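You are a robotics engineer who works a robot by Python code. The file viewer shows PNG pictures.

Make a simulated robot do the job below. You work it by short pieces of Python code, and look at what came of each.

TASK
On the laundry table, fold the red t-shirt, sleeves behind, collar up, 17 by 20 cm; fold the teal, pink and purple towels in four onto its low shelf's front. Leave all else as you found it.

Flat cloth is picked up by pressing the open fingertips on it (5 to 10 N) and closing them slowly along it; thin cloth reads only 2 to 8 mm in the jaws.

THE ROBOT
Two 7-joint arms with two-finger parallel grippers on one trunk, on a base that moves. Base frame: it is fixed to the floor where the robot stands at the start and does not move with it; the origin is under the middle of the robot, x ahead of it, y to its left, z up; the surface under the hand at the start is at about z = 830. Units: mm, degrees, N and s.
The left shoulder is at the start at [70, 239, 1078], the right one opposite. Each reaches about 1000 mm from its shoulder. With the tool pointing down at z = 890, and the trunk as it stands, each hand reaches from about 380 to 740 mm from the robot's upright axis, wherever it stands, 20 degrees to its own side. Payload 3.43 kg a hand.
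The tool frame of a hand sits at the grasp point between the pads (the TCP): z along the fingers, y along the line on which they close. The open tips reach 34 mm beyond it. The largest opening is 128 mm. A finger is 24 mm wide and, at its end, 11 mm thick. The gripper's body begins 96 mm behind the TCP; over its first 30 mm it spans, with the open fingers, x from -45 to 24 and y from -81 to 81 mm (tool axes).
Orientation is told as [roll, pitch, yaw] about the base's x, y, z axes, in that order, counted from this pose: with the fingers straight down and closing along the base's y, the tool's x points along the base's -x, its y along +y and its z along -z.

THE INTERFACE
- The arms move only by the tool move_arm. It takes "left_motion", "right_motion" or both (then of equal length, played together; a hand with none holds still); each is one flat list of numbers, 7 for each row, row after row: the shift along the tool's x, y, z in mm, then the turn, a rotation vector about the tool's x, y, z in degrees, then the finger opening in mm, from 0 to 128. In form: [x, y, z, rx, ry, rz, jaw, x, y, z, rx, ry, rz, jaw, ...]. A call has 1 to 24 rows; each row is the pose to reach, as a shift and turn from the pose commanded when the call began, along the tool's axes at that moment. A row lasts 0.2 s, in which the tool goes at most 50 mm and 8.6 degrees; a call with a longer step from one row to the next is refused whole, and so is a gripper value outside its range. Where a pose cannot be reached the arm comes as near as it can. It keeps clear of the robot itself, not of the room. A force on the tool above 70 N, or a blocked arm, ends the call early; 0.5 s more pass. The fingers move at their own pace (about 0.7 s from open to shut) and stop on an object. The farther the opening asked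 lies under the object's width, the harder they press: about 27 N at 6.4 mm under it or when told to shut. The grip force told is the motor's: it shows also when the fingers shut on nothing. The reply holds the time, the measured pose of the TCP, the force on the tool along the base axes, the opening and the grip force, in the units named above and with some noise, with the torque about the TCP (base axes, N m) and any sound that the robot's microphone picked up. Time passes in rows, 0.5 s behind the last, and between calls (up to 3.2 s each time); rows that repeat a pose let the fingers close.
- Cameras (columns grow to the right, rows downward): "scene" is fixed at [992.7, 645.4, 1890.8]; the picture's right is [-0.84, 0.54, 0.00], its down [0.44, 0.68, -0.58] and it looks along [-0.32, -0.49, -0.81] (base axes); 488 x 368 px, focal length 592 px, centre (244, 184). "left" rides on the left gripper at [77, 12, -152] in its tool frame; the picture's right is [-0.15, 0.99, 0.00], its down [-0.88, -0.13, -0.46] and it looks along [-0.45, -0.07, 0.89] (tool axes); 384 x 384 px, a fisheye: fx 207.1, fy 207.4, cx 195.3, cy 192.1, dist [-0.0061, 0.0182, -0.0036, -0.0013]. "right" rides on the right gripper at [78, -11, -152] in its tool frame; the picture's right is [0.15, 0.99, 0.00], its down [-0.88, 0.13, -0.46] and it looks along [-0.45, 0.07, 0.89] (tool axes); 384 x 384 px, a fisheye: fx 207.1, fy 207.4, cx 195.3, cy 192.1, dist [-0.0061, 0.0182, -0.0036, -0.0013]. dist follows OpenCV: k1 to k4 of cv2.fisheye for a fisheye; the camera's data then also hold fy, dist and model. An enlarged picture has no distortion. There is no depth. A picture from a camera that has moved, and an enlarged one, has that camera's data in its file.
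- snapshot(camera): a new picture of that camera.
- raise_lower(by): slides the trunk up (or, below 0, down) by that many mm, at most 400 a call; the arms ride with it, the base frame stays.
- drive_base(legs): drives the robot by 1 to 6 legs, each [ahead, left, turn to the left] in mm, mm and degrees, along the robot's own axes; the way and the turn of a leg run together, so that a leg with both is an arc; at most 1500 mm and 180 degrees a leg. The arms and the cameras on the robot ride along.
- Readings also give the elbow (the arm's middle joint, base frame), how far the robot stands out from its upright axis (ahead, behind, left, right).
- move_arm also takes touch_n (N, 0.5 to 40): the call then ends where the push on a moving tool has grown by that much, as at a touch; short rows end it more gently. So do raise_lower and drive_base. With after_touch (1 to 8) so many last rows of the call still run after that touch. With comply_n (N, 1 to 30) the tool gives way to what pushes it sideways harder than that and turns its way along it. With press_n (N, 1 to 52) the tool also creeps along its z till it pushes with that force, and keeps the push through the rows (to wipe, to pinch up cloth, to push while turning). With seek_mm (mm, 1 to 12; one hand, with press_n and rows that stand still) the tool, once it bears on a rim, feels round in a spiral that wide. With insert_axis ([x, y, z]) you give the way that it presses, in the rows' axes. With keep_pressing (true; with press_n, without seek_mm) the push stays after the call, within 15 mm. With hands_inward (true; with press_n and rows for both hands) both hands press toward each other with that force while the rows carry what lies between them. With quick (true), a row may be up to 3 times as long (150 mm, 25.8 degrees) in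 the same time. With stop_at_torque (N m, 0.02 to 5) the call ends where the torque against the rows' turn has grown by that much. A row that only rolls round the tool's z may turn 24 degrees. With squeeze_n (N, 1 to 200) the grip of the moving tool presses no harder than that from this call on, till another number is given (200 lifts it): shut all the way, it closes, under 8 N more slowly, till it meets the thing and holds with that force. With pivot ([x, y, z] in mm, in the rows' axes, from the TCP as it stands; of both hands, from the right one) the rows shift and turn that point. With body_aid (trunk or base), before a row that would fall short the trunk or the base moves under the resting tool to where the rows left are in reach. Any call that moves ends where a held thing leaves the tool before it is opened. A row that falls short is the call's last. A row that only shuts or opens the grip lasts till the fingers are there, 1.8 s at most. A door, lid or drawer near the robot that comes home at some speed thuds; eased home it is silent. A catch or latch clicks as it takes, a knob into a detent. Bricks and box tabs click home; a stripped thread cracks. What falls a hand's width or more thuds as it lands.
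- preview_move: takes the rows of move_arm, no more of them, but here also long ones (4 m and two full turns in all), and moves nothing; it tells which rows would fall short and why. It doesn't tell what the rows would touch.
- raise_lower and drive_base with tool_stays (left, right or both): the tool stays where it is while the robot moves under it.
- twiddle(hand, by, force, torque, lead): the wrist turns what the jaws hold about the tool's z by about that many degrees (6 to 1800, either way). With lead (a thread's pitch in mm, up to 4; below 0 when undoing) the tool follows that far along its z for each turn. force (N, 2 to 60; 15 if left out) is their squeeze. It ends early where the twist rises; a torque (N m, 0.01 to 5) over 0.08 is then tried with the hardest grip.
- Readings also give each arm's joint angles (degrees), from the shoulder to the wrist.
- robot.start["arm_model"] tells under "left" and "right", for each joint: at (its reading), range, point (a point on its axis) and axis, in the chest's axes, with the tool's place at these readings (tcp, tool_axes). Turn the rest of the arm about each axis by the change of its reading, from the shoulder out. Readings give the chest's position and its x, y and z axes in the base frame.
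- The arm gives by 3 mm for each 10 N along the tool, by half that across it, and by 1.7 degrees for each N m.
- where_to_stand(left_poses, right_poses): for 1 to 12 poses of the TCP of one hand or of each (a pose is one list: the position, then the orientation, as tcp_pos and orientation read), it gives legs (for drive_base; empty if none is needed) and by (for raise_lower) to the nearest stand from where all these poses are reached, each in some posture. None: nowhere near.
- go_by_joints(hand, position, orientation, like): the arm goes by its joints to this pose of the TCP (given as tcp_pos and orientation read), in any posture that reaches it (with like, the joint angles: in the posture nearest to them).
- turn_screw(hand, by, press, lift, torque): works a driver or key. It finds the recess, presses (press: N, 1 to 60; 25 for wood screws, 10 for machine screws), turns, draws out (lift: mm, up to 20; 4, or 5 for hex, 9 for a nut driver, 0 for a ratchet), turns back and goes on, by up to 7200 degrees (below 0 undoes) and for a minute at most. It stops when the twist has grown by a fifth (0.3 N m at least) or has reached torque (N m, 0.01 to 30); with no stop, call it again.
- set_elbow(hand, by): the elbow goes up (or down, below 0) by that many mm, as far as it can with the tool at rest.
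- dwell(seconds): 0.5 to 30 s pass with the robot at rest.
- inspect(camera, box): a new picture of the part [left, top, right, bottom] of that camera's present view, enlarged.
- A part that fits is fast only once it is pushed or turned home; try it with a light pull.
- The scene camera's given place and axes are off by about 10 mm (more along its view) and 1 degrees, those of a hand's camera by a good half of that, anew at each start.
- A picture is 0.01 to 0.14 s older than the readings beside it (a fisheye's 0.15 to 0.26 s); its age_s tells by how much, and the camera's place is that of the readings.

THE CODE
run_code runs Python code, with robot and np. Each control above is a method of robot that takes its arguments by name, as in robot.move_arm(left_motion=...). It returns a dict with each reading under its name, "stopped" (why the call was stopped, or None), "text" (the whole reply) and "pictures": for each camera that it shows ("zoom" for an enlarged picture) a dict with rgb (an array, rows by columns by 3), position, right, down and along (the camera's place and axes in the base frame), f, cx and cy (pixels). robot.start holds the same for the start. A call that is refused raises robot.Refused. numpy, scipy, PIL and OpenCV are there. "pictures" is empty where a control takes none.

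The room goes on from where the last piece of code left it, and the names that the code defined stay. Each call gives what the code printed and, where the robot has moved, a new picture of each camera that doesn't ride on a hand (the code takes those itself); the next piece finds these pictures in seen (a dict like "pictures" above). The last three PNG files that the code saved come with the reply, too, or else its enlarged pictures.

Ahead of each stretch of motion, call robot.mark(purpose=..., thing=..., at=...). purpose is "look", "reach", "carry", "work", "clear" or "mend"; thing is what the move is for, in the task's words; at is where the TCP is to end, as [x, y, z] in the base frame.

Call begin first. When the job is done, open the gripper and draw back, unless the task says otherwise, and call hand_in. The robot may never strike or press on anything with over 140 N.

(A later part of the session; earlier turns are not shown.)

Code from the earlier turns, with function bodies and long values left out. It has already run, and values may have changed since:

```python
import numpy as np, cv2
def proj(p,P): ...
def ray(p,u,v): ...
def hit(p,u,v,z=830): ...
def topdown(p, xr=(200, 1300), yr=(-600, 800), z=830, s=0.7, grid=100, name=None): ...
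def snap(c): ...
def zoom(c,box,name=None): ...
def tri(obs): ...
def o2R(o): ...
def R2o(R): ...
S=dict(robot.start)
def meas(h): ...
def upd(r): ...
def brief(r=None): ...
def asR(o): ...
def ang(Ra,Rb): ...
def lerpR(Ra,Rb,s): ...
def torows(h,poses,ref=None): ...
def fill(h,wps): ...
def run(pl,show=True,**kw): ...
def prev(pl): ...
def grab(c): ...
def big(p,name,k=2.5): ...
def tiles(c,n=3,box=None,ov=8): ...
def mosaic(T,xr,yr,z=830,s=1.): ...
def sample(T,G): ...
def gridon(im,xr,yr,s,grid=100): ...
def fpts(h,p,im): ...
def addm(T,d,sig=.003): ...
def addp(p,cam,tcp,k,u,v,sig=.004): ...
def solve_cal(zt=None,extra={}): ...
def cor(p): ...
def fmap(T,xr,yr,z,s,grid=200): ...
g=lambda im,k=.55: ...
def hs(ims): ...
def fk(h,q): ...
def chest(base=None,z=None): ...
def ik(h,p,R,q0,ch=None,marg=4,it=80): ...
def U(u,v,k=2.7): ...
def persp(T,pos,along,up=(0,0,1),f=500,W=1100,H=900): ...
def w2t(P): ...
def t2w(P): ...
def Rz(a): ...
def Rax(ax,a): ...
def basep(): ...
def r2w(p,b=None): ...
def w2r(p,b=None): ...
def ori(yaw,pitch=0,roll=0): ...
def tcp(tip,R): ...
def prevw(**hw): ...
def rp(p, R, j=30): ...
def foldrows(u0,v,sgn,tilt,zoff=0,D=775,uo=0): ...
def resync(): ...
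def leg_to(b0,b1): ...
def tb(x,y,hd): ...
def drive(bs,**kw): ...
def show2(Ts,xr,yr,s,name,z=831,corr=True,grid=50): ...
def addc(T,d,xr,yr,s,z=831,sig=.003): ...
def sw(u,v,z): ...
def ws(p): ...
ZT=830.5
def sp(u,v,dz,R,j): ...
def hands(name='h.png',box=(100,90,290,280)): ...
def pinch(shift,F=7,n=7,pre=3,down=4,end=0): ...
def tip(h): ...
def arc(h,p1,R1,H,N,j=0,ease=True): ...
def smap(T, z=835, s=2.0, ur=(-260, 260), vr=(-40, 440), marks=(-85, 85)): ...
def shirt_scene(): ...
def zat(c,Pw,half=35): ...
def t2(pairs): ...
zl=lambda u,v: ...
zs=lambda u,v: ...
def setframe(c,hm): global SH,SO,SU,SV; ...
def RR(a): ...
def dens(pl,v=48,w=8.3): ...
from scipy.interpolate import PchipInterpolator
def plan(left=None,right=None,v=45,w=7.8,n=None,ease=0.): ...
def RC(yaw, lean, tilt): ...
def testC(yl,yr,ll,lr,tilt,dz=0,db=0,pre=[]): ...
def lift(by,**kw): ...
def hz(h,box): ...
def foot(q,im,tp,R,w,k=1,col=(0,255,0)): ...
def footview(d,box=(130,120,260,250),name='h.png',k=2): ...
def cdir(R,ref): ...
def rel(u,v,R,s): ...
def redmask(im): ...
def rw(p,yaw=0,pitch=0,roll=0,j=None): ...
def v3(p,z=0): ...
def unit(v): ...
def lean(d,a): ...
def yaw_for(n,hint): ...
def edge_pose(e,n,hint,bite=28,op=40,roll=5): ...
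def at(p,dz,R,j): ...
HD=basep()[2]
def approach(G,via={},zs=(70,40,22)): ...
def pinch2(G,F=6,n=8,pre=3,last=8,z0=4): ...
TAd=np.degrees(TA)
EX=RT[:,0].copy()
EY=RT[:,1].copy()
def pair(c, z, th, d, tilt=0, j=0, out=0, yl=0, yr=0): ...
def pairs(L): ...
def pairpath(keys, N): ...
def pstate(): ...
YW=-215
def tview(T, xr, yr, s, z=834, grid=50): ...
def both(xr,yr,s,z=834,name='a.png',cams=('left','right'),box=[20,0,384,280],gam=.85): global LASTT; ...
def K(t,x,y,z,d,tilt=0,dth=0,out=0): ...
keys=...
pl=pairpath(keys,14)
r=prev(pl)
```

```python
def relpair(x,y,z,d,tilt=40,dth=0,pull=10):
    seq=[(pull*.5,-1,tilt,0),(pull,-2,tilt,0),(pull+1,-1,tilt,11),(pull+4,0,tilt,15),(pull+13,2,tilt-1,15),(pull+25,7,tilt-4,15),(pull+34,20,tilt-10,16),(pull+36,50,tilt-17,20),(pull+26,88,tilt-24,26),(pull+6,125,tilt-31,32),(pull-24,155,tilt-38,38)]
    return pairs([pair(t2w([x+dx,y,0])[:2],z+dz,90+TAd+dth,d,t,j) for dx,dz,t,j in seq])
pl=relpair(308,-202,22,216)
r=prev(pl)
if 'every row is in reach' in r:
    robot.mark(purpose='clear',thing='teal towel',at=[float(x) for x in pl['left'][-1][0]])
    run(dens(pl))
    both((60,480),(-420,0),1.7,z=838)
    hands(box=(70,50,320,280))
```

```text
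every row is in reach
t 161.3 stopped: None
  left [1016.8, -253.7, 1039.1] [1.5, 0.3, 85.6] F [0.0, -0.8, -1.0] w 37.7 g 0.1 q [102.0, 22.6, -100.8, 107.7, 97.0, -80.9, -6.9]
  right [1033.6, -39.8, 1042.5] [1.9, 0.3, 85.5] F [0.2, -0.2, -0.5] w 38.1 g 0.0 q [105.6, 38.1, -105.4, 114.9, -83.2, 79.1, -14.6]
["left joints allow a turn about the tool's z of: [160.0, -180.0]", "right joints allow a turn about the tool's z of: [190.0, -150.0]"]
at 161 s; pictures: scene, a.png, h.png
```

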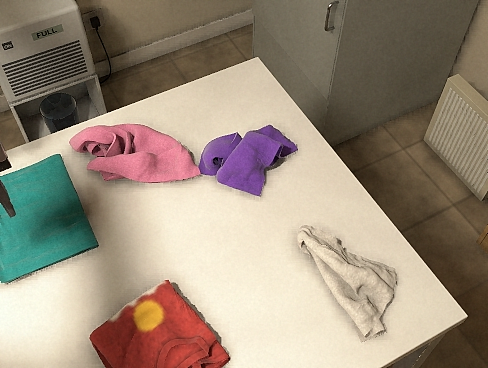

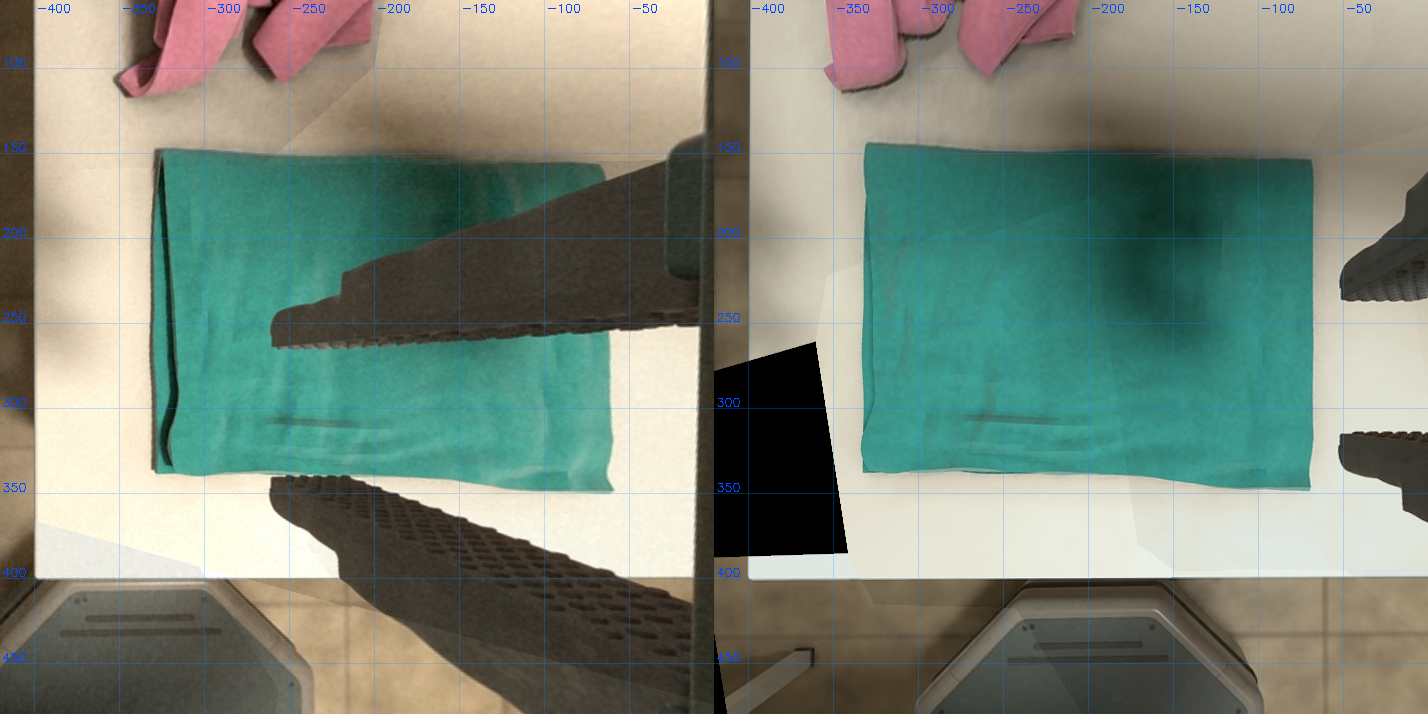

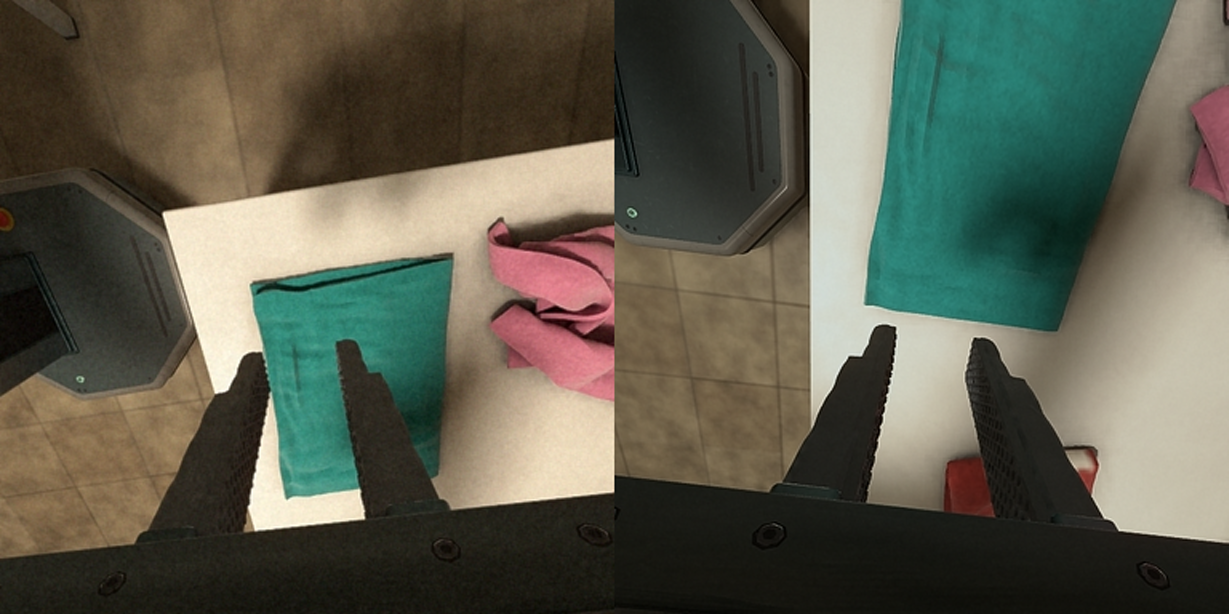

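```python
def tw(x,y): return t2w([x,y,0])[:2]
def edge_pose2(e,n,hint,bite,op,roll,ld=None,la=0):
    p,R,j,d=edge_pose(e,n,hint,bite,op,roll)
    if ld is not None: R=lean(ld,la)@R
    return p,R,j,d
G={'left':edge_pose2(tw(321,-330),EY[:2],HD,31,42,6,EX,4),'right':edge_pose2(tw(165,-330),EY[:2],HD,31,42,6,-EX,4)}
pl=approach(G,{'left':[at(tw(330,-325),130,lean(EX,6)@ori(HD-35),42)],'right':[at(tw(170,-150),150,lean(-EX,4)@ori(HD-55),42),at(tw(150,-290),115,lean(-EX,5)@ori(HD-12),42)]})
def gap(pl):
    # least distance between simple sphere models of the two hands
    pts=np.array([(0,0,34,14),(0,0,0,16),(0,0,-50,25)]+[(-10,y,-112,36) for y in(-55,-20,20,55)]+[(-10,y,-145,38) for y in(-50,0,50)]+[(80,0,-168,27),(50,0,-185,12),(0,0,-190,48),(0,0,-236,62)],float)
    out=[]
    for a,b in zip(pl['left'],pl['right']):
        A=a[0]+pts[:,:3]@a[1].T; B=b[0]+pts[:,:3]@b[1].T
        out.append((np.linalg.norm(A[:,None]-B[None],axis=2)-pts[:,3][:,None]-pts[:,3][None]).min())
    return np.round(out).astype(int).tolist()
print(gap(pl))
r=prev(pl)
if 'every row is in reach' in r and min(gap(pl))>12:
    robot.mark(purpose='reach',thing='teal towel',at=[float(x) for x in pl['left'][-1][0]])
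    run(pl)
    footview({h:(p+[0,0,4],R,j) for h,(p,R,j,d) in G.items()})
```

```text
[66, 71, 80, 90, 96, 96, 93, 83, 72, 61, 49, 32, 32, 32]
every row is in reach
t 165.6 stopped: None
  left [1044.3, -270.3, 883.2] [-5.9, -3.8, 175.4] F [0.5, 0.2, 0.2] w 41.1 g 0.0 q [88.0, 26.8, -108.6, 114.0, 75.9, -67.1, 89.4]
  right [884.4, -258.7, 887.5] [-5.9, 4.1, 175.5] F [-0.3, 0.0, -0.4] w 41.1 g 0.1 q [85.4, -4.7, -104.9, 52.6, -84.6, 82.7, -122.3]
["left joints allow a turn about the tool's z of: [260.0, -90.0]", "right joints allow a turn about the tool's z of: [300.0, -40.0]"]
at 166 s; pictures: scene, h.png
```

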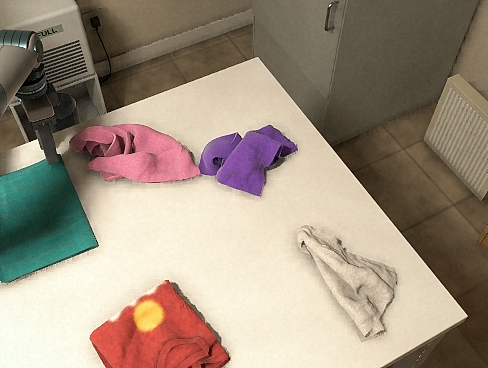

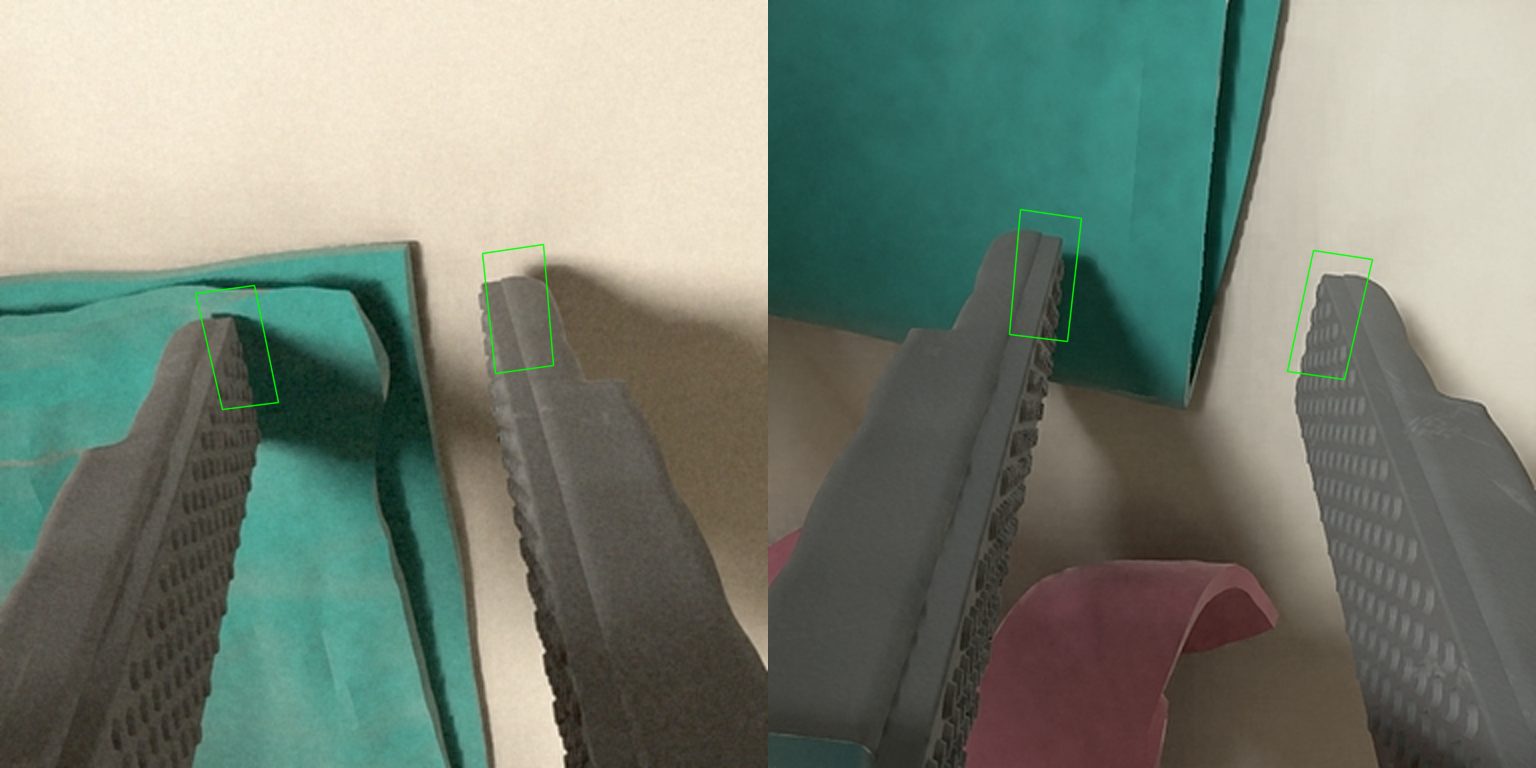

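```python
G={'left':edge_pose2(tw(319,-329),EY[:2],HD,31,42,6,EX,4),'right':edge_pose2(tw(165,-325),EY[:2],HD,31,42,6,-EX,4)}
robot.mark(purpose='reach',thing='teal towel',at=[float(x) for x in G['left'][0]+[0,0,38]])
pinch2(G,z0=5,last=12)
hands(box=(130,120,260,250))
```

```text
t 168.7 stopped: None
  left [1043.5, -252.9, 870.0] [-6.1, -4.0, 175.4] F [0.2, -2.2, 5.5] w 8.1 g 15.1 q [86.1, 24.4, -108.3, 111.7, 74.5, -67.0, 90.0]
  right [886.6, -238.1, 870.1] [-5.7, 4.1, 175.5] F [0.1, -1.7, 5.6] w 6.3 g 15.6 q [84.2, -2.0, -105.5, 55.2, -85.7, 80.9, -122.2]
["left joints allow a turn about the tool's z of: [260.0, -90.0]", "right joints allow a turn about the tool's z of: [300.0, -40.0]"]
at 169 s; pictures: scene, h.png
```

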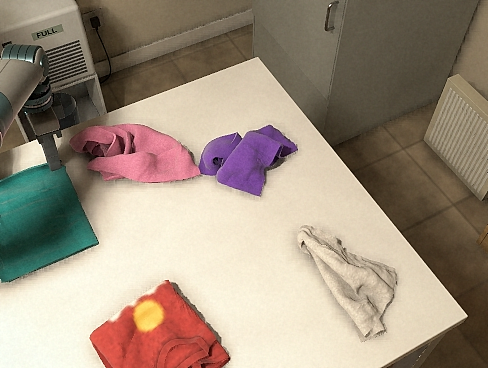

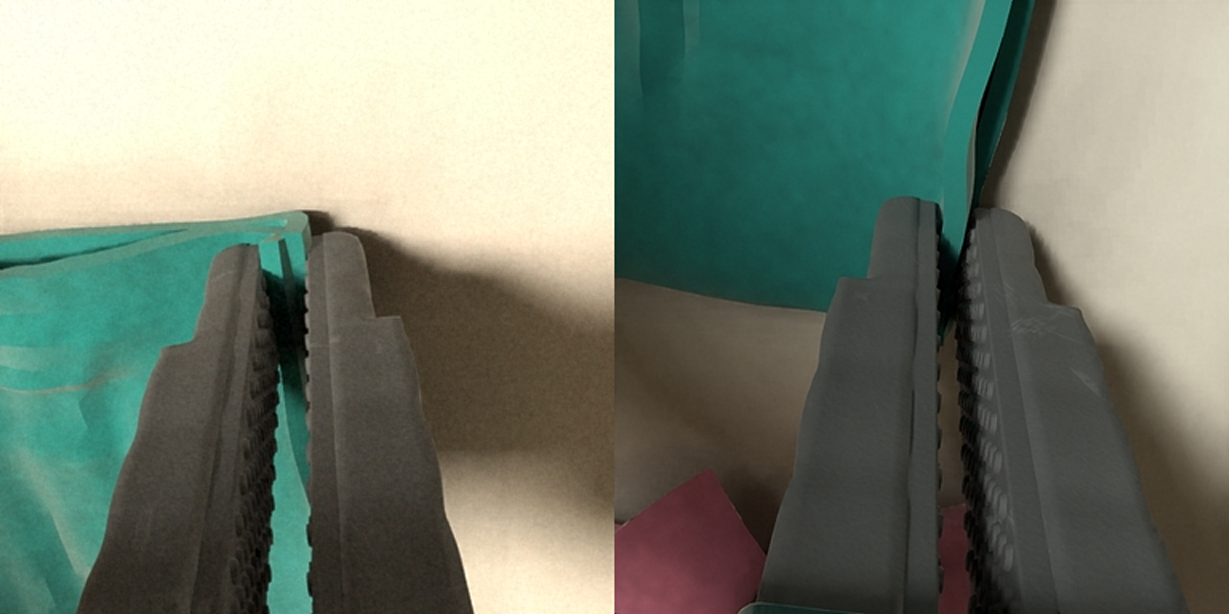

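```python
c,z,th,d,yl,yr=pstate(); print(w2t(v3(c)),z,th,d,yl,yr)
ct=w2t(v3(c))
def KK(t,x,y,z,th,d,tilt=0,out=0,yl=0,yr=0): return (t,*tw(x,y),z,th,d,tilt,out,yl,yr)
keys=[KK(0,ct[0],ct[1],z,th,d,-6,4,yl,yr),KK(.1,ct[0],ct[1]+1,z+16,th,d,-3,4,yl,yr),KK(.45,ct[0]+8,ct[1]+60,190,th-12,d,0,6),KK(.72,330,-235,262,th-52,d,0,6),KK(1,440,-252,268,90+TAd,d,0,6)]
pl=pairpath(keys,20); print(gap(pl))
r=prev(pl)
if 'every row is in reach' in r:
    robot.mark(purpose='carry',thing='teal towel',at=[float(x) for x in pl['left'][-1][0]])
    run(dens(pl))
    hands(box=(50,10,340,280))
```

```text
[ 242.65182084 -300.80757169    0.        ] 5.8147785081459915 174.67368150374216 152.8225415513017 0.7263184962578464 0.8263184962578407
[29, 29, 30, 32, 34, 37, 40, 42, 42, 42, 42, 42, 42, 42, 42, 42, 42, 42, 42, 42]
every row is in reach
t 174.4 stopped: None
  left [1159.5, -285.8, 1130.3] [0.0, -5.5, 85.7] F [0.1, 1.1, -1.3] w 4.8 g 27.5 q [104.2, 30.3, -83.8, 131.4, 106.8, -86.4, 11.5]
  right [1172.8, -126.9, 1129.6] [0.1, 6.0, 85.5] F [-0.2, -0.6, -0.6] w 5.2 g 27.0 q [118.0, 33.3, -99.7, 133.4, -69.7, 73.0, 6.9]
["left joints allow a turn about the tool's z of: [190.0, -210.0]", "right joints allow a turn about the tool's z of: [200.0, -180.0]"]
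at 175 s; pictures: scene, h.png
```

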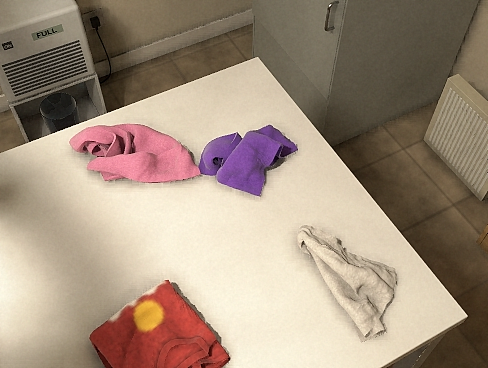

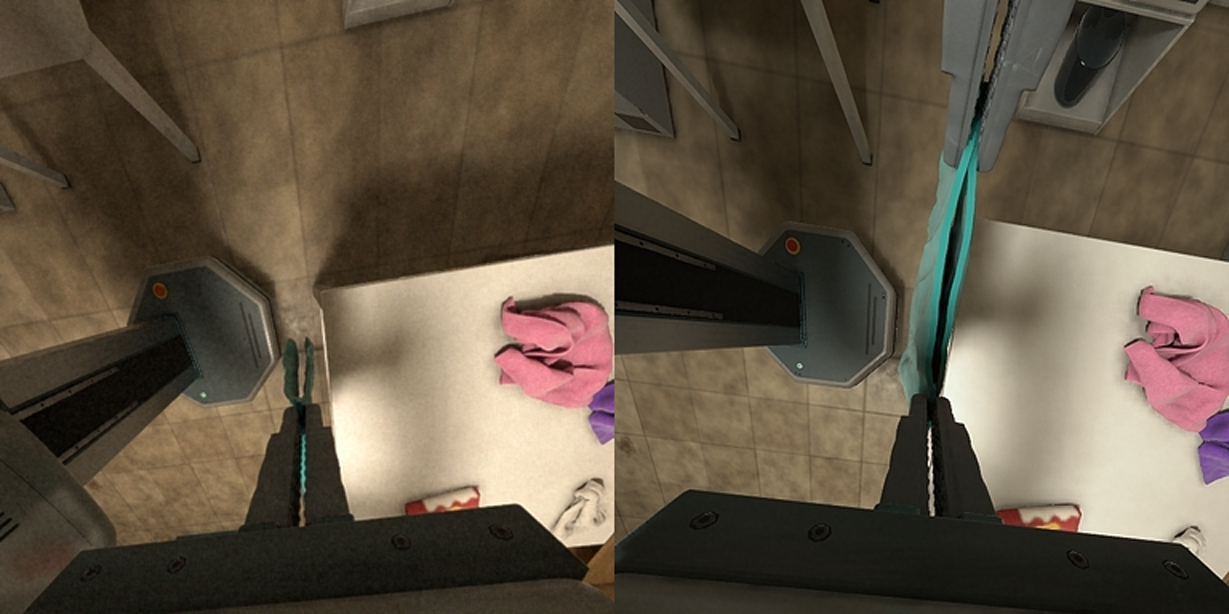

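```python
ZS=310.; DS=ZS-ZT
def sp2(x,y,z,d,tilt,out=6,j=0,dth=0): return pair(tw(x,y),DS+z,90+TAd+dth,d,tilt,j,out)
for db in(85,130):
  for dz in(250,350,450):
    seq=[(440+db,1098-ZS-dz,0),(440+db,300,10),(480,150,22),(400,50,40),(280,50,45),(215,100,45),(335,22,42),(385,45,42),(440+db,300,10)]
    pp=pairs([sp2(x-db,-252,z+dz,d,t) for x,z,t in seq])
    print(db,dz,' || '.join(l[:140] for l in prevw(**pp).split('\n')))
```

```text
85 250 right hand would fall short: row 4, 5, 6, 7, 8, 9 (row 4: joint 3, 5 at its end (1 is at the shoulder); short by 74.0 mm and 11.0 degrees; a
85 350 right hand would fall short: row 4, 5, 6, 7, 8, 9 (row 4: joint 3, 5 at its end (1 is at the shoulder); short by 32.0 mm and 5.0 degrees; an
85 450 every row is in reach
130 250 right hand would fall short: row 4, 5, 6, 7, 8, 9 (row 4: joint 5 at its end (1 is at the shoulder); short by 64.0 mm and 9.0 degrees; anoth
130 350 right hand would fall short: row 4, 5, 6, 7, 8, 9 (row 4: joint 3, 5 at its end (1 is at the shoulder); short by 22.0 mm and 3.0 degrees; an
130 450 every row is in reach
at 178 s; pictures: scene
```

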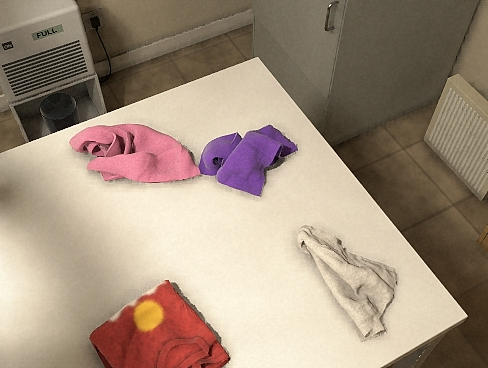

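```python
for db in(85,110,130,160):
  for dz in(400,):
    seq=[(440+db,1098-ZS-dz,0),(440+db,300,10),(480,150,22),(400,50,40),(280,50,45),(215,100,45),(335,22,42),(385,45,42),(440+db,300,10)]
    pp=pairs([sp2(x-db,-252,z+dz,d,t) for x,z,t in seq])
    print(db,dz,' || '.join(l[:140] for l in prevw(**pp).split('\n')))
```

```text
85 400 right hand would fall short: row 4, 5, 7, 8 (row 4: joint 3, 5 at its end (1 is at the shoulder); short by 11.0 mm and 2.0 degrees; another 
110 400 right hand would fall short: row 5, 7, 8 (row 5: joint 3, 5 at its end (1 is at the shoulder); short by 9.0 mm and 1.0 degrees; another post
130 400 right hand would fall short: row 5, 7, 8 (row 5: joint 3, 5 at its end (1 is at the shoulder); short by 39.0 mm and 2.0 degrees; another pos
160 400 right hand would fall short: row 7, 8 (row 7: joint 5 at its end (1 is at the shoulder); short by 3.0 mm and 0.0 degrees; another posture of
at 178 s; pictures: scene
```

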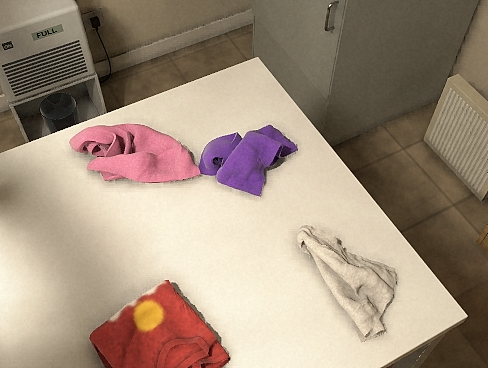

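```python
def tbn(x,y):
    b=tb(x,y,-180); b[2]=basep()[2]+((b[2]-basep()[2]+180)%360-180); return b
robot.mark(purpose='carry',thing='teal towel',at=[float(x) for x in t2w([550,-215,652])])
drive([tbn(956,-143)])
print(w2t(tip('left')),w2t(tip('right')))
TA1=tiles('right',3,[40,20,384,280])
lift(-400); lift(-80)
print(w2t(tip('left')),w2t(tip('right')),w2t(S['left_elbow']),w2t(S['right_elbow']))
both((60,560),(-450,150),1.25,z=310,gam=.7)
hands(box=(20,10,364,280))
```

```text
legs [[-111.3, -108.5, -0.9]]
t 179.9 stopped: None
  left [1277.7, -179.4, 1130.0] [-0.1, -5.6, 84.8] F [0.2, 1.6, -1.0] w 4.8 g 27.0 q [104.2, 30.5, -83.7, 131.6, 106.9, -86.4, 11.5]
  right [1292.5, -19.5, 1129.3] [-0.1, 5.9, 84.7] F [0.1, -1.0, -0.1] w 5.2 g 26.7 q [117.9, 33.3, -99.7, 133.2, -69.6, 73.1, 6.6]
base [1686.7, -141.6, 175.4] want [1688.9 -140.8  175.5] table frame [ 954. -144.    0.] out [520.0, 300.0, 500.0, 520.0]
[ 549.1984812  -210.4939635  1096.16231994] [ 551.28417366  -56.73749555 1095.48015573]
t 187.0 stopped: None
  left [1278.3, -179.1, 730.4] [0.0, -5.5, 84.7] F [0.4, 1.3, -0.3] w 4.8 g 26.8 q [104.1, 30.5, -83.8, 131.4, 106.7, -86.5, 11.3]
  right [1293.4, -19.9, 729.8] [0.0, 5.9, 84.7] F [-0.1, -1.2, 0.2] w 5.2 g 26.8 q [117.8, 33.2, -99.7, 133.1, -69.7, 73.2, 6.5]
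chest [1687.3, -142.0, 848.3]
t 188.6 stopped: None
  left [1279.1, -179.6, 651.3] [0.0, -5.5, 84.7] F [0.0, 1.8, -0.2] w 4.8 g 26.5 q [104.3, 30.6, -83.6, 131.4, 107.0, -86.5, 11.3]
  right [1293.6, -19.8, 650.5] [0.0, 5.9, 84.7] F [-0.5, -0.9, -0.6] w 5.2 g 27.0 q [117.9, 33.3, -99.5, 133.0, -69.4, 73.3, 6.4]
chest [1687.7, -142.1, 767.4]
[ 550.55551858 -210.64160945  617.45652926] [552.34503149 -56.94920973 616.68010422] [ 513.49597636 -572.32337921  866.        ] [554.62655955 304.63116644 939.        ]
at 189 s; pictures: scene, a.png, h.png
```

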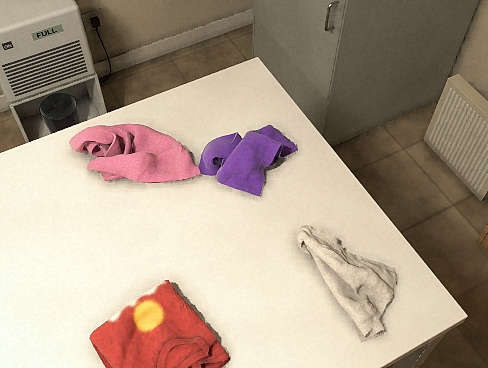

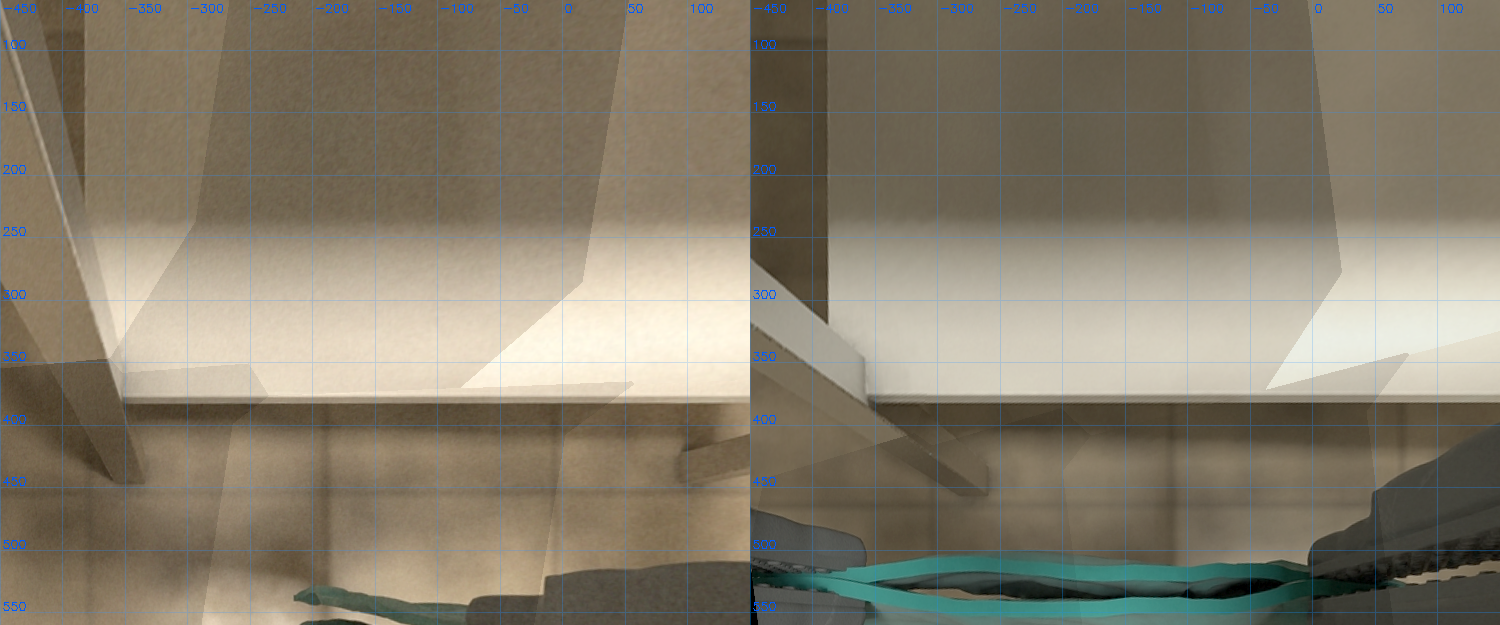

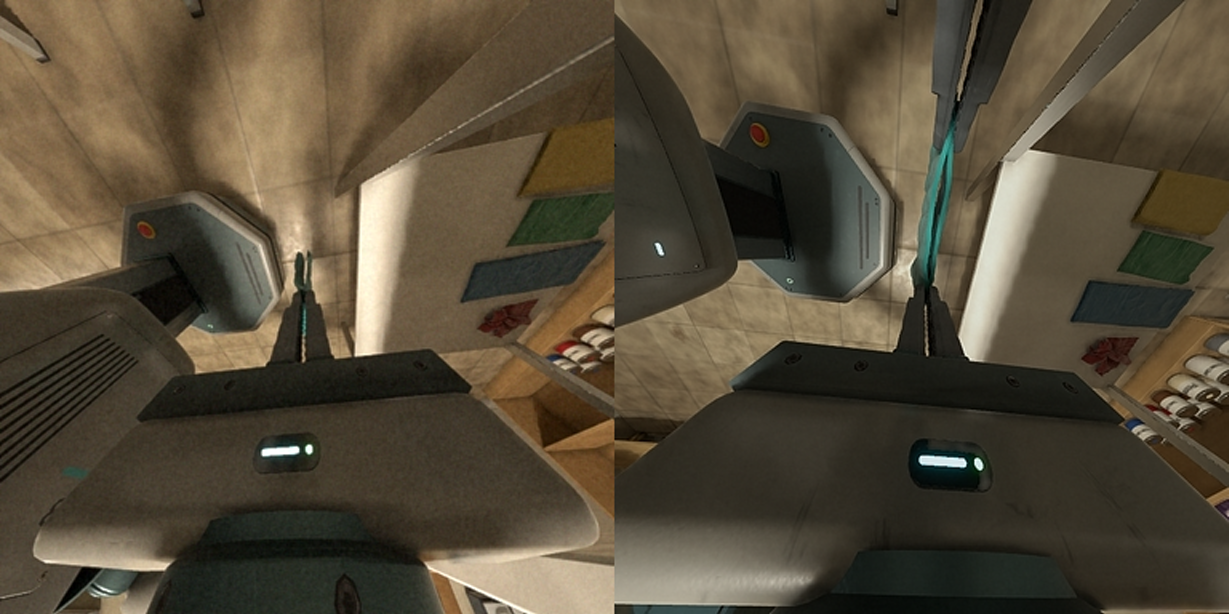

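```python
ZS=320.; DS=ZS-ZT
def pair3(x,y,z,d,tilt,ol=6,orr=6,j=0,dth=0):
    a=pair(tw(x,y),DS+z,90+TAd+dth,d,tilt,j,ol); b=pair(tw(x,y),DS+z,90+TAd+dth,d,tilt,j,orr); return {'left':a['left'],'right':b['right']}
def path3(keys,N):
    Kk=np.array(keys,float); f=PchipInterpolator(Kk[:,0],Kk[:,1:])
    return pairs([pair3(*x[:7],0,x[7] if len(x)>7 else 0) for x in f(np.linspace(Kk[0,0],Kk[-1,0],N+1)[1:])])
BOX=[((-400,-400,795),(400,400,830)),((348,-395,0),(388,-356,800)),((348,356,0),(388,395,800)),((-382,-382,298),(382,382,320))]
HP=np.array([(0,0,-50,25)]+[(-10,y,-112,36) for y in(-55,-20,20,55)]+[(-10,y,-145,38) for y in(-50,0,50)]+[(80,0,-168,27),(0,0,-190,48),(0,0,-236,62)],float)
def bdist(Pw,rad):
    Pt=w2t(Pw); return [round(float((np.linalg.norm(np.maximum(np.maximum(np.array(a)-Pt,Pt-np.array(b)),0),axis=1)-rad).min())) for a,b in BOX]
def clear_now():
    for h in('left','right'):
        p,R=meas(h); el=np.array(S[h+'_elbow']); wr=p-236*R[:,2]
        print(h,'hand',bdist(p+HP[:,:3]@R.T,HP[:,3]),'forearm',bdist(np.linspace(wr,el,12),np.linspace(52,68,12)),'elbow_t',w2t(el).round())
def clear_plan(pl):
    for h in pl:
        q=S[h+'_joint angles']; A=[];B=[]
        for p,R,j in pl[h]:
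            q,e,el=ik(h,p,R,q,marg=1); A.append(bdist(p+HP[:,:3]@R.T,HP[:,3])); B.append(bdist(np.linspace(p-236*R[:,2],el,12),np.linspace(52,68,12)))
        print(h,'hand',np.min(A,0),'forearm',np.min(B,0),'(top, left leg, right leg, shelf)')
robot.mark(purpose='carry',thing='teal towel',at=[float(x) for x in t2w([470,-212,430])])
drive([tbn(1035,-140)])
a,b=w2t(tip('left')),w2t(tip('right')); m=(a+b)/2; YS=-135
keys=[(0,m[0],m[1],m[2]-ZS,d,0,6,6),(.5,530,YS,160,d,24,3,9),(1,445,YS,66,d,44,1,11)]
pl=path3(keys,9); print(gap(pl)); clear_plan(pl)
r=prev(pl)
if 'every row is in reach' in r:
    run(dens(pl)); clear_now()
    hands(box=(20,10,364,280))
```

```text
legs [[-81.1, -4.1, 0.1]]
t 190.2 stopped: None
  left [1360.4, -182.9, 650.6] [0.0, -5.6, 84.9] F [-0.2, 1.0, -0.6] w 4.8 g 27.0 q [104.2, 30.5, -83.7, 131.4, 106.8, -86.5, 11.4]
  right [1374.4, -23.1, 649.8] [0.1, 5.9, 84.8] F [0.0, -1.1, -0.5] w 5.2 g 27.1 q [117.8, 33.3, -99.6, 133.0, -69.6, 73.2, 6.4]
base [1771.0, -142.2, 175.2] want [1767.9 -144.   175.5] table frame [1038. -138.    0.] out [520.0, 300.0, 500.0, 520.0]
[43, 43, 43, 43, 43, 43, 42, 42, 41]
left hand [141 157 536 150] forearm [143 145 570 309] (top, left leg, right leg, shelf)
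right hand [141 302 358 149] forearm [122 365 142 304] (top, left leg, right leg, shelf)
every row is in reach
t 193.8 stopped: None
  left [1196.1, -171.6, 410.4] [44.0, -0.7, 84.7] F [-0.3, 1.2, 2.0] w 4.8 g 27.4 q [81.0, 24.7, -113.7, 125.5, 24.1, -87.9, 23.0]
  right [1208.4, -13.2, 409.6] [44.3, 7.8, 93.0] F [-1.4, 0.7, 0.6] w 5.2 g 26.7 q [85.6, 30.7, -120.6, 127.8, -162.4, 72.5, 26.1]
["left joints allow a turn about the tool's z of: [230.0, -240.0]", "right joints allow a turn about the tool's z of: [180.0, -210.0]"]
left hand [241, 156, 537, 149] forearm [168, 144, 570, 308] elbow_t [ 573. -530.  692.]
right hand [242, 300, 360, 148] forearm [135, 369, 143, 303] elbow_t [590. 294. 722.]
at 194 s; pictures: scene, h.png
```

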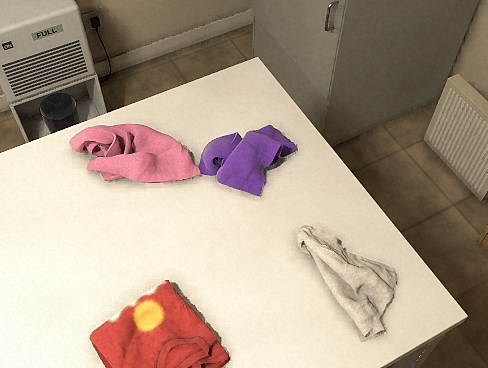

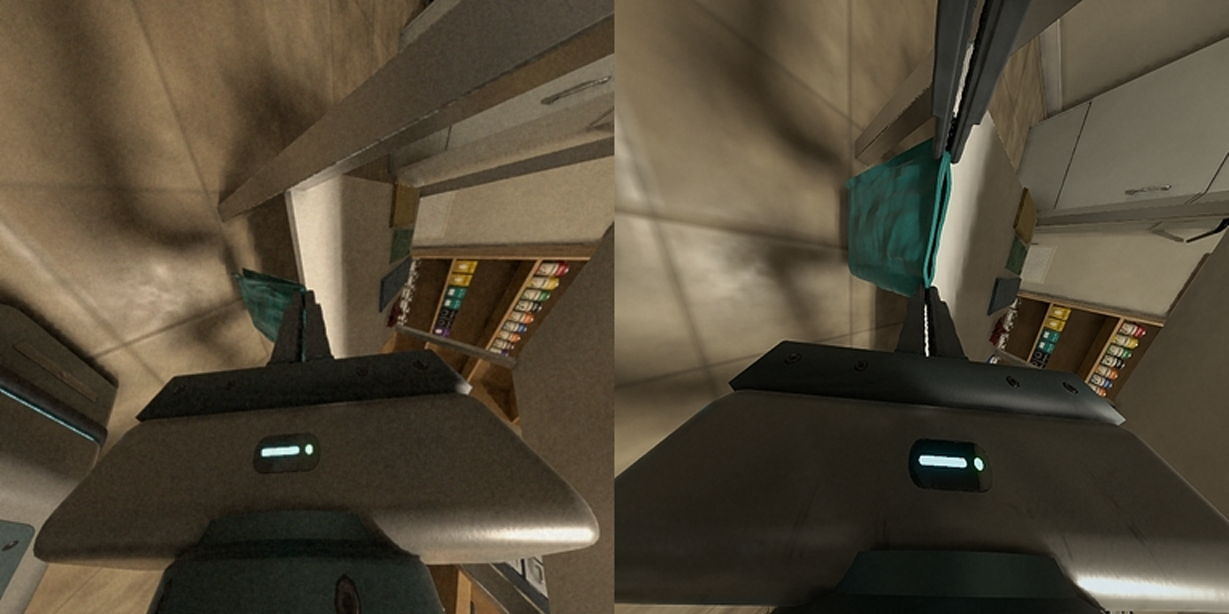

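```python
both((200,480),(-420,60),1.6,z=320,gam=.8)
print([w2t(cor(LASTT[c][0])['position']).round() for c in('left','right')])
keys=[(0,445,YS,66,d,44,1,11),(.45,335,YS,62,d,44,1,11),(.75,275,YS,88,d,44,1,11),(1,246,YS,124,d,44,1,11)]
pl=path3(keys,12); clear_plan(pl); r=prev(pl)
```

```text
[array([ 560., -293.,  526.]), array([583., -95., 512.])]
left hand [ 98  34 512  99] forearm [ 79  40 522 234] (top, left leg, right leg, shelf)
right hand [101 231 304  97] forearm [ 69 299 139 229] (top, left leg, right leg, shelf)
every row is in reach
at 195 s; pictures: scene, a.png
```

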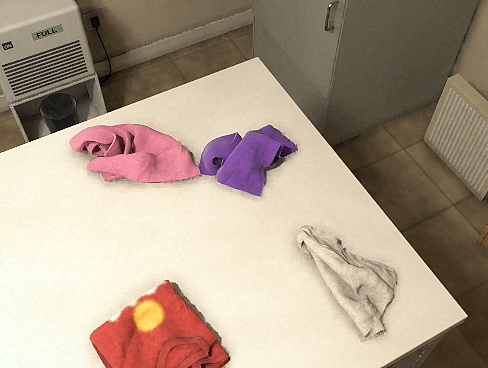

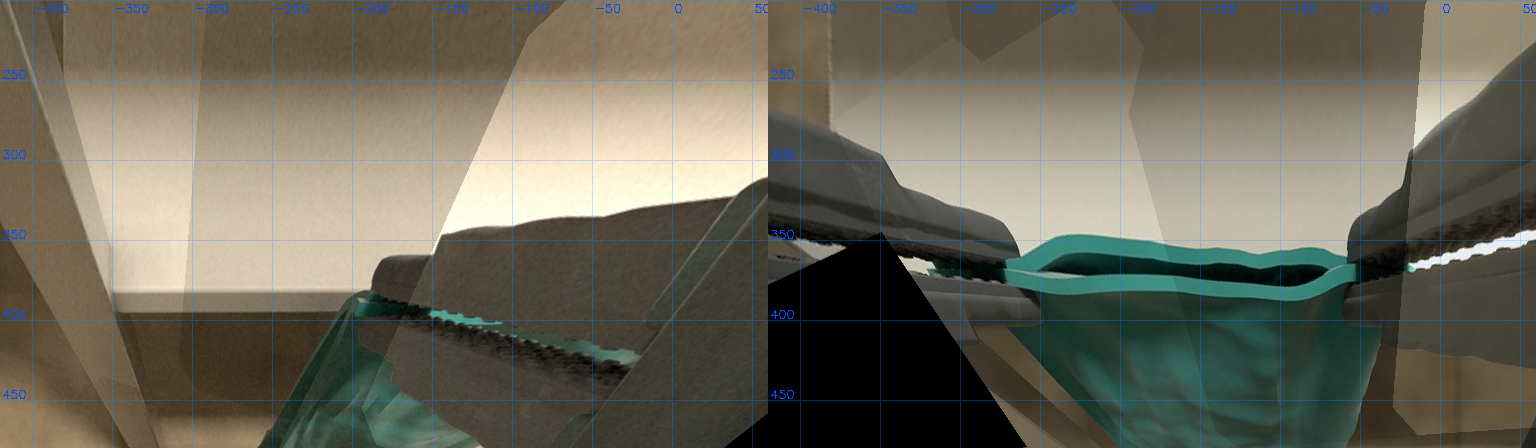

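```python
robot.mark(purpose='carry',thing='teal towel',at=[float(x) for x in pl['left'][-1][0]])
run(dens(pl)); clear_now()
both((180,460),(-300,40),2.2,z=325,gam=.8)
hands(box=(50,30,340,280))
```

```text
t 198.4 stopped: None
  left [997.8, -155.3, 468.0] [44.0, -0.6, 84.8] F [-0.9, 1.0, 0.2] w 4.8 g 27.2 q [89.1, 21.7, -109.4, 94.1, 39.9, -63.4, 2.3]
  right [1010.2, 2.2, 467.0] [44.7, 7.9, 93.1] F [-0.6, 0.2, 0.7] w 5.2 g 27.1 q [95.8, 25.0, -120.6, 96.1, -141.5, 44.9, 8.8]
["left joints allow a turn about the tool's z of: [200.0, -250.0]", "right joints allow a turn about the tool's z of: [230.0, -210.0]"]
left hand [98, 35, 511, 154] forearm [77, 39, 521, 270] elbow_t [ 560. -509.  755.]
right hand [103, 229, 305, 150] forearm [68, 298, 140, 265] elbow_t [571. 256. 796.]
at 200 s; pictures: scene, a.png, h.png
```

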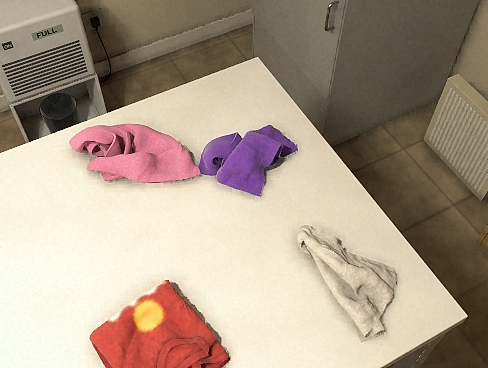

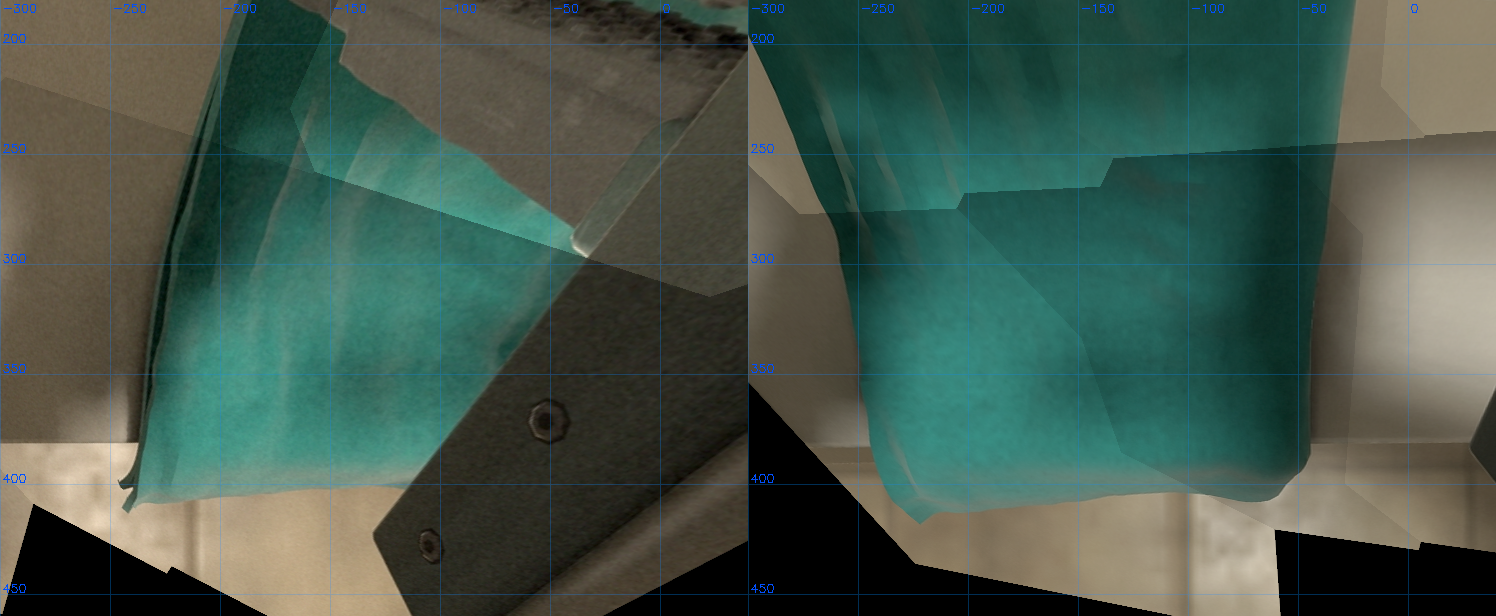

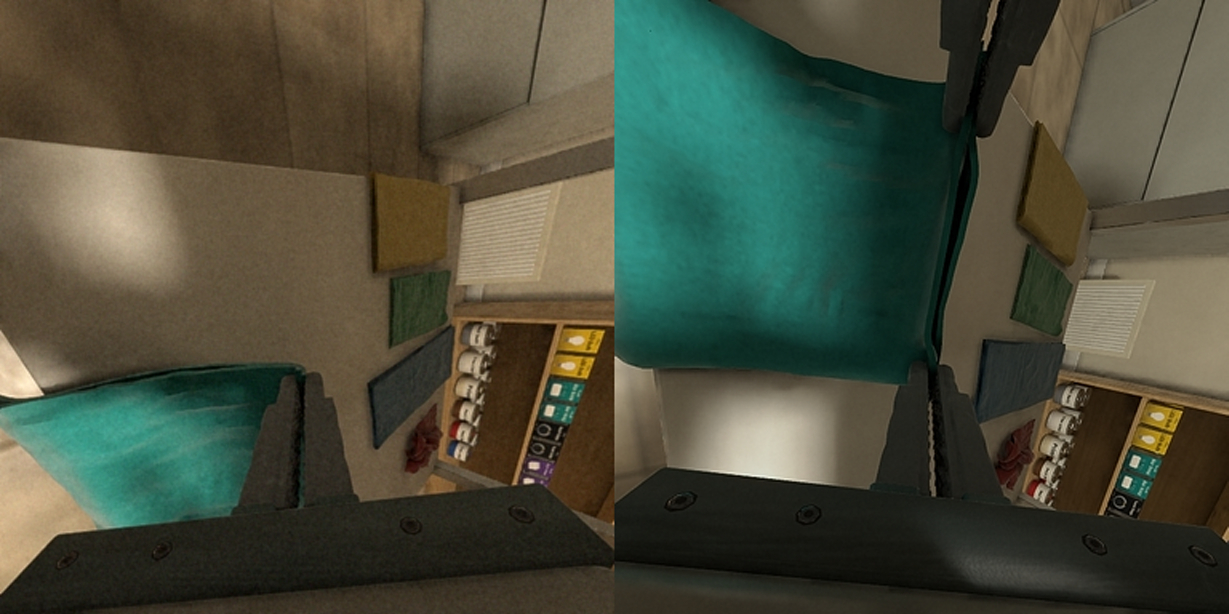

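```python
keys=[(0,246,YS,124,d,44,1,11),(.55,220,YS+3,138,d,49,1,11),(1,200,YS+5,146,d,53,1,11)]
pl=path3(keys,5); clear_plan(pl); r=prev(pl)
if 'every row is in reach' in r:
    robot.mark(purpose='carry',thing='teal towel',at=[float(x) for x in pl['left'][-1][0]])
    run(dens(pl)); clear_now()
    both((180,460),(-300,40),2.2,z=325,gam=.8)
```

```text
left hand [ 98  35 506 154] forearm [ 76  31 516 258] (top, left leg, right leg, shelf)
right hand [101 232 297 151] forearm [ 68 300 140 255] (top, left leg, right leg, shelf)
every row is in reach
t 201.4 stopped: None
  left [955.7, -147.4, 486.0] [53.1, -0.6, 84.6] F [-1.7, 1.0, 1.1] w 4.8 g 26.7 q [87.6, 20.3, -108.6, 89.4, 29.7, -61.7, 4.9]
  right [968.3, 10.6, 486.0] [53.4, 6.6, 94.3] F [-1.7, 0.7, 0.5] w 4.8 g 27.0 q [92.9, 25.3, -117.5, 91.7, -152.2, 44.7, 10.6]
["left joints allow a turn about the tool's z of: [210.0, -250.0]", "right joints allow a turn about the tool's z of: [230.0, -210.0]"]
left hand [106, 39, 506, 153] forearm [78, 30, 516, 257] elbow_t [ 557. -499.  744.]
right hand [108, 234, 298, 151] forearm [70, 301, 140, 255] elbow_t [570. 257. 777.]
at 202 s; pictures: scene, a.png
```

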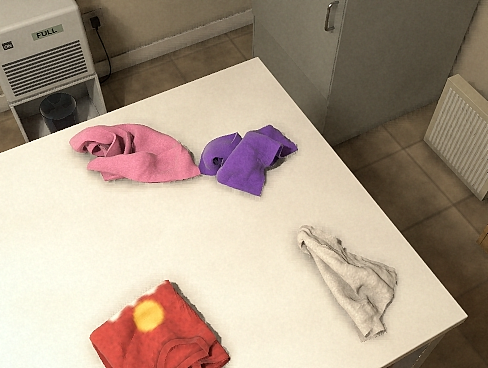

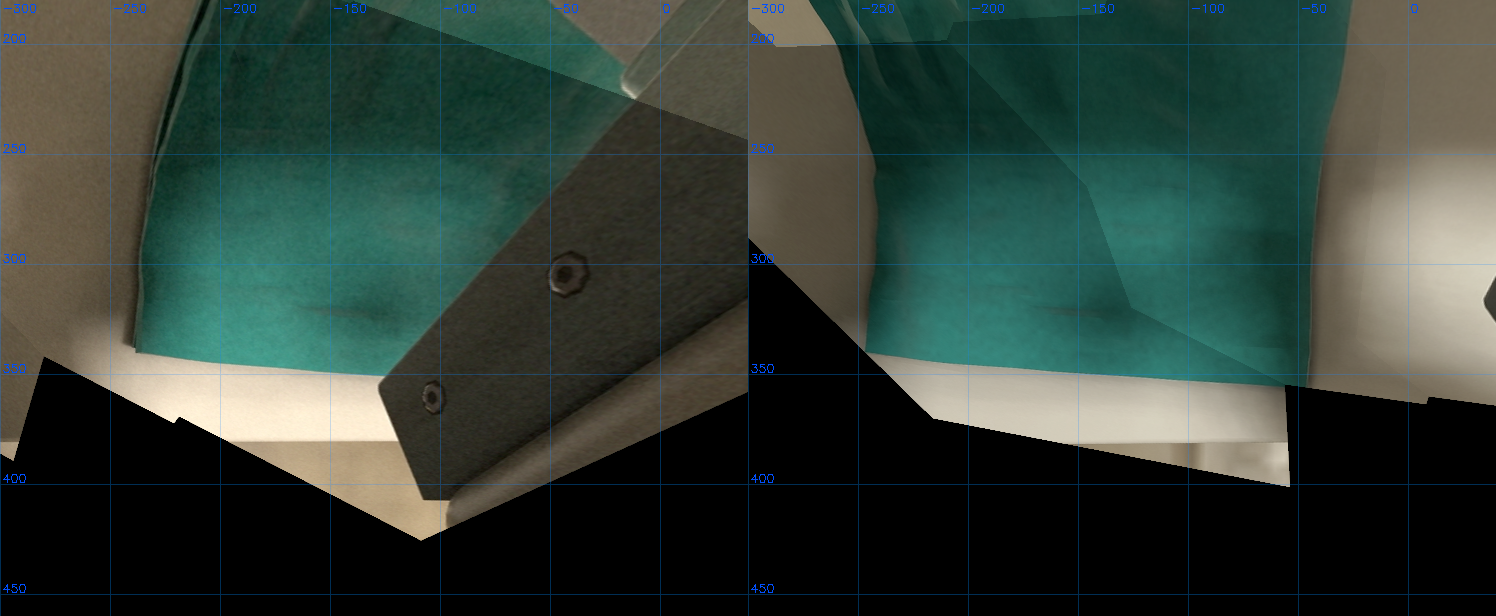

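```python
keys=[(0,200,YS+5,146,d,53,1,11,0),(.28,226,-133,112,d,50,1,11,-2),(.55,262,-136,86,d,47,1,11,-4),(.82,298,-139,52,d,44,1,11,-5),(1,313,-140,27,d,42,1,11,-5)]
pl=path3(keys,12); clear_plan(pl); r=prev(pl)
if 'every row is in reach' in r:
    robot.mark(purpose='work',thing='teal towel',at=[float(x) for x in pl['left'][-1][0]])
    run(dens(pl)); clear_now()
    both((160,420),(-300,40),2.2,z=326,gam=.8)
    hands(box=(70,50,320,280))
```

```text
left hand [113  24 509  64] forearm [ 84  32 519 198] (top, left leg, right leg, shelf)
right hand [116 220 300  63] forearm [ 77 291 139 202] (top, left leg, right leg, shelf)
every row is in reach
t 204.5 stopped: None
  left [1055.9, -167.0, 372.5] [42.2, -0.5, 79.8] F [-0.8, 0.9, 1.7] w 4.8 g 26.7 q [81.2, 24.3, -113.3, 99.3, 29.0, -61.1, 6.8]
  right [1082.6, -11.1, 371.5] [42.5, 8.2, 87.9] F [-1.9, 0.6, 1.1] w 4.8 g 27.9 q [84.4, 24.7, -119.1, 102.4, -154.3, 56.7, 21.0]
["left joints allow a turn about the tool's z of: [210.0, -250.0]", "right joints allow a turn about the tool's z of: [200.0, -220.0]"]
left hand [200, 36, 533, 65] forearm [145, 71, 548, 197] elbow_t [ 572. -528.  698.]
right hand [208, 221, 340, 63] forearm [122, 293, 144, 201] elbow_t [573. 253. 717.]
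at 205 s; pictures: scene, a.png, h.png
```

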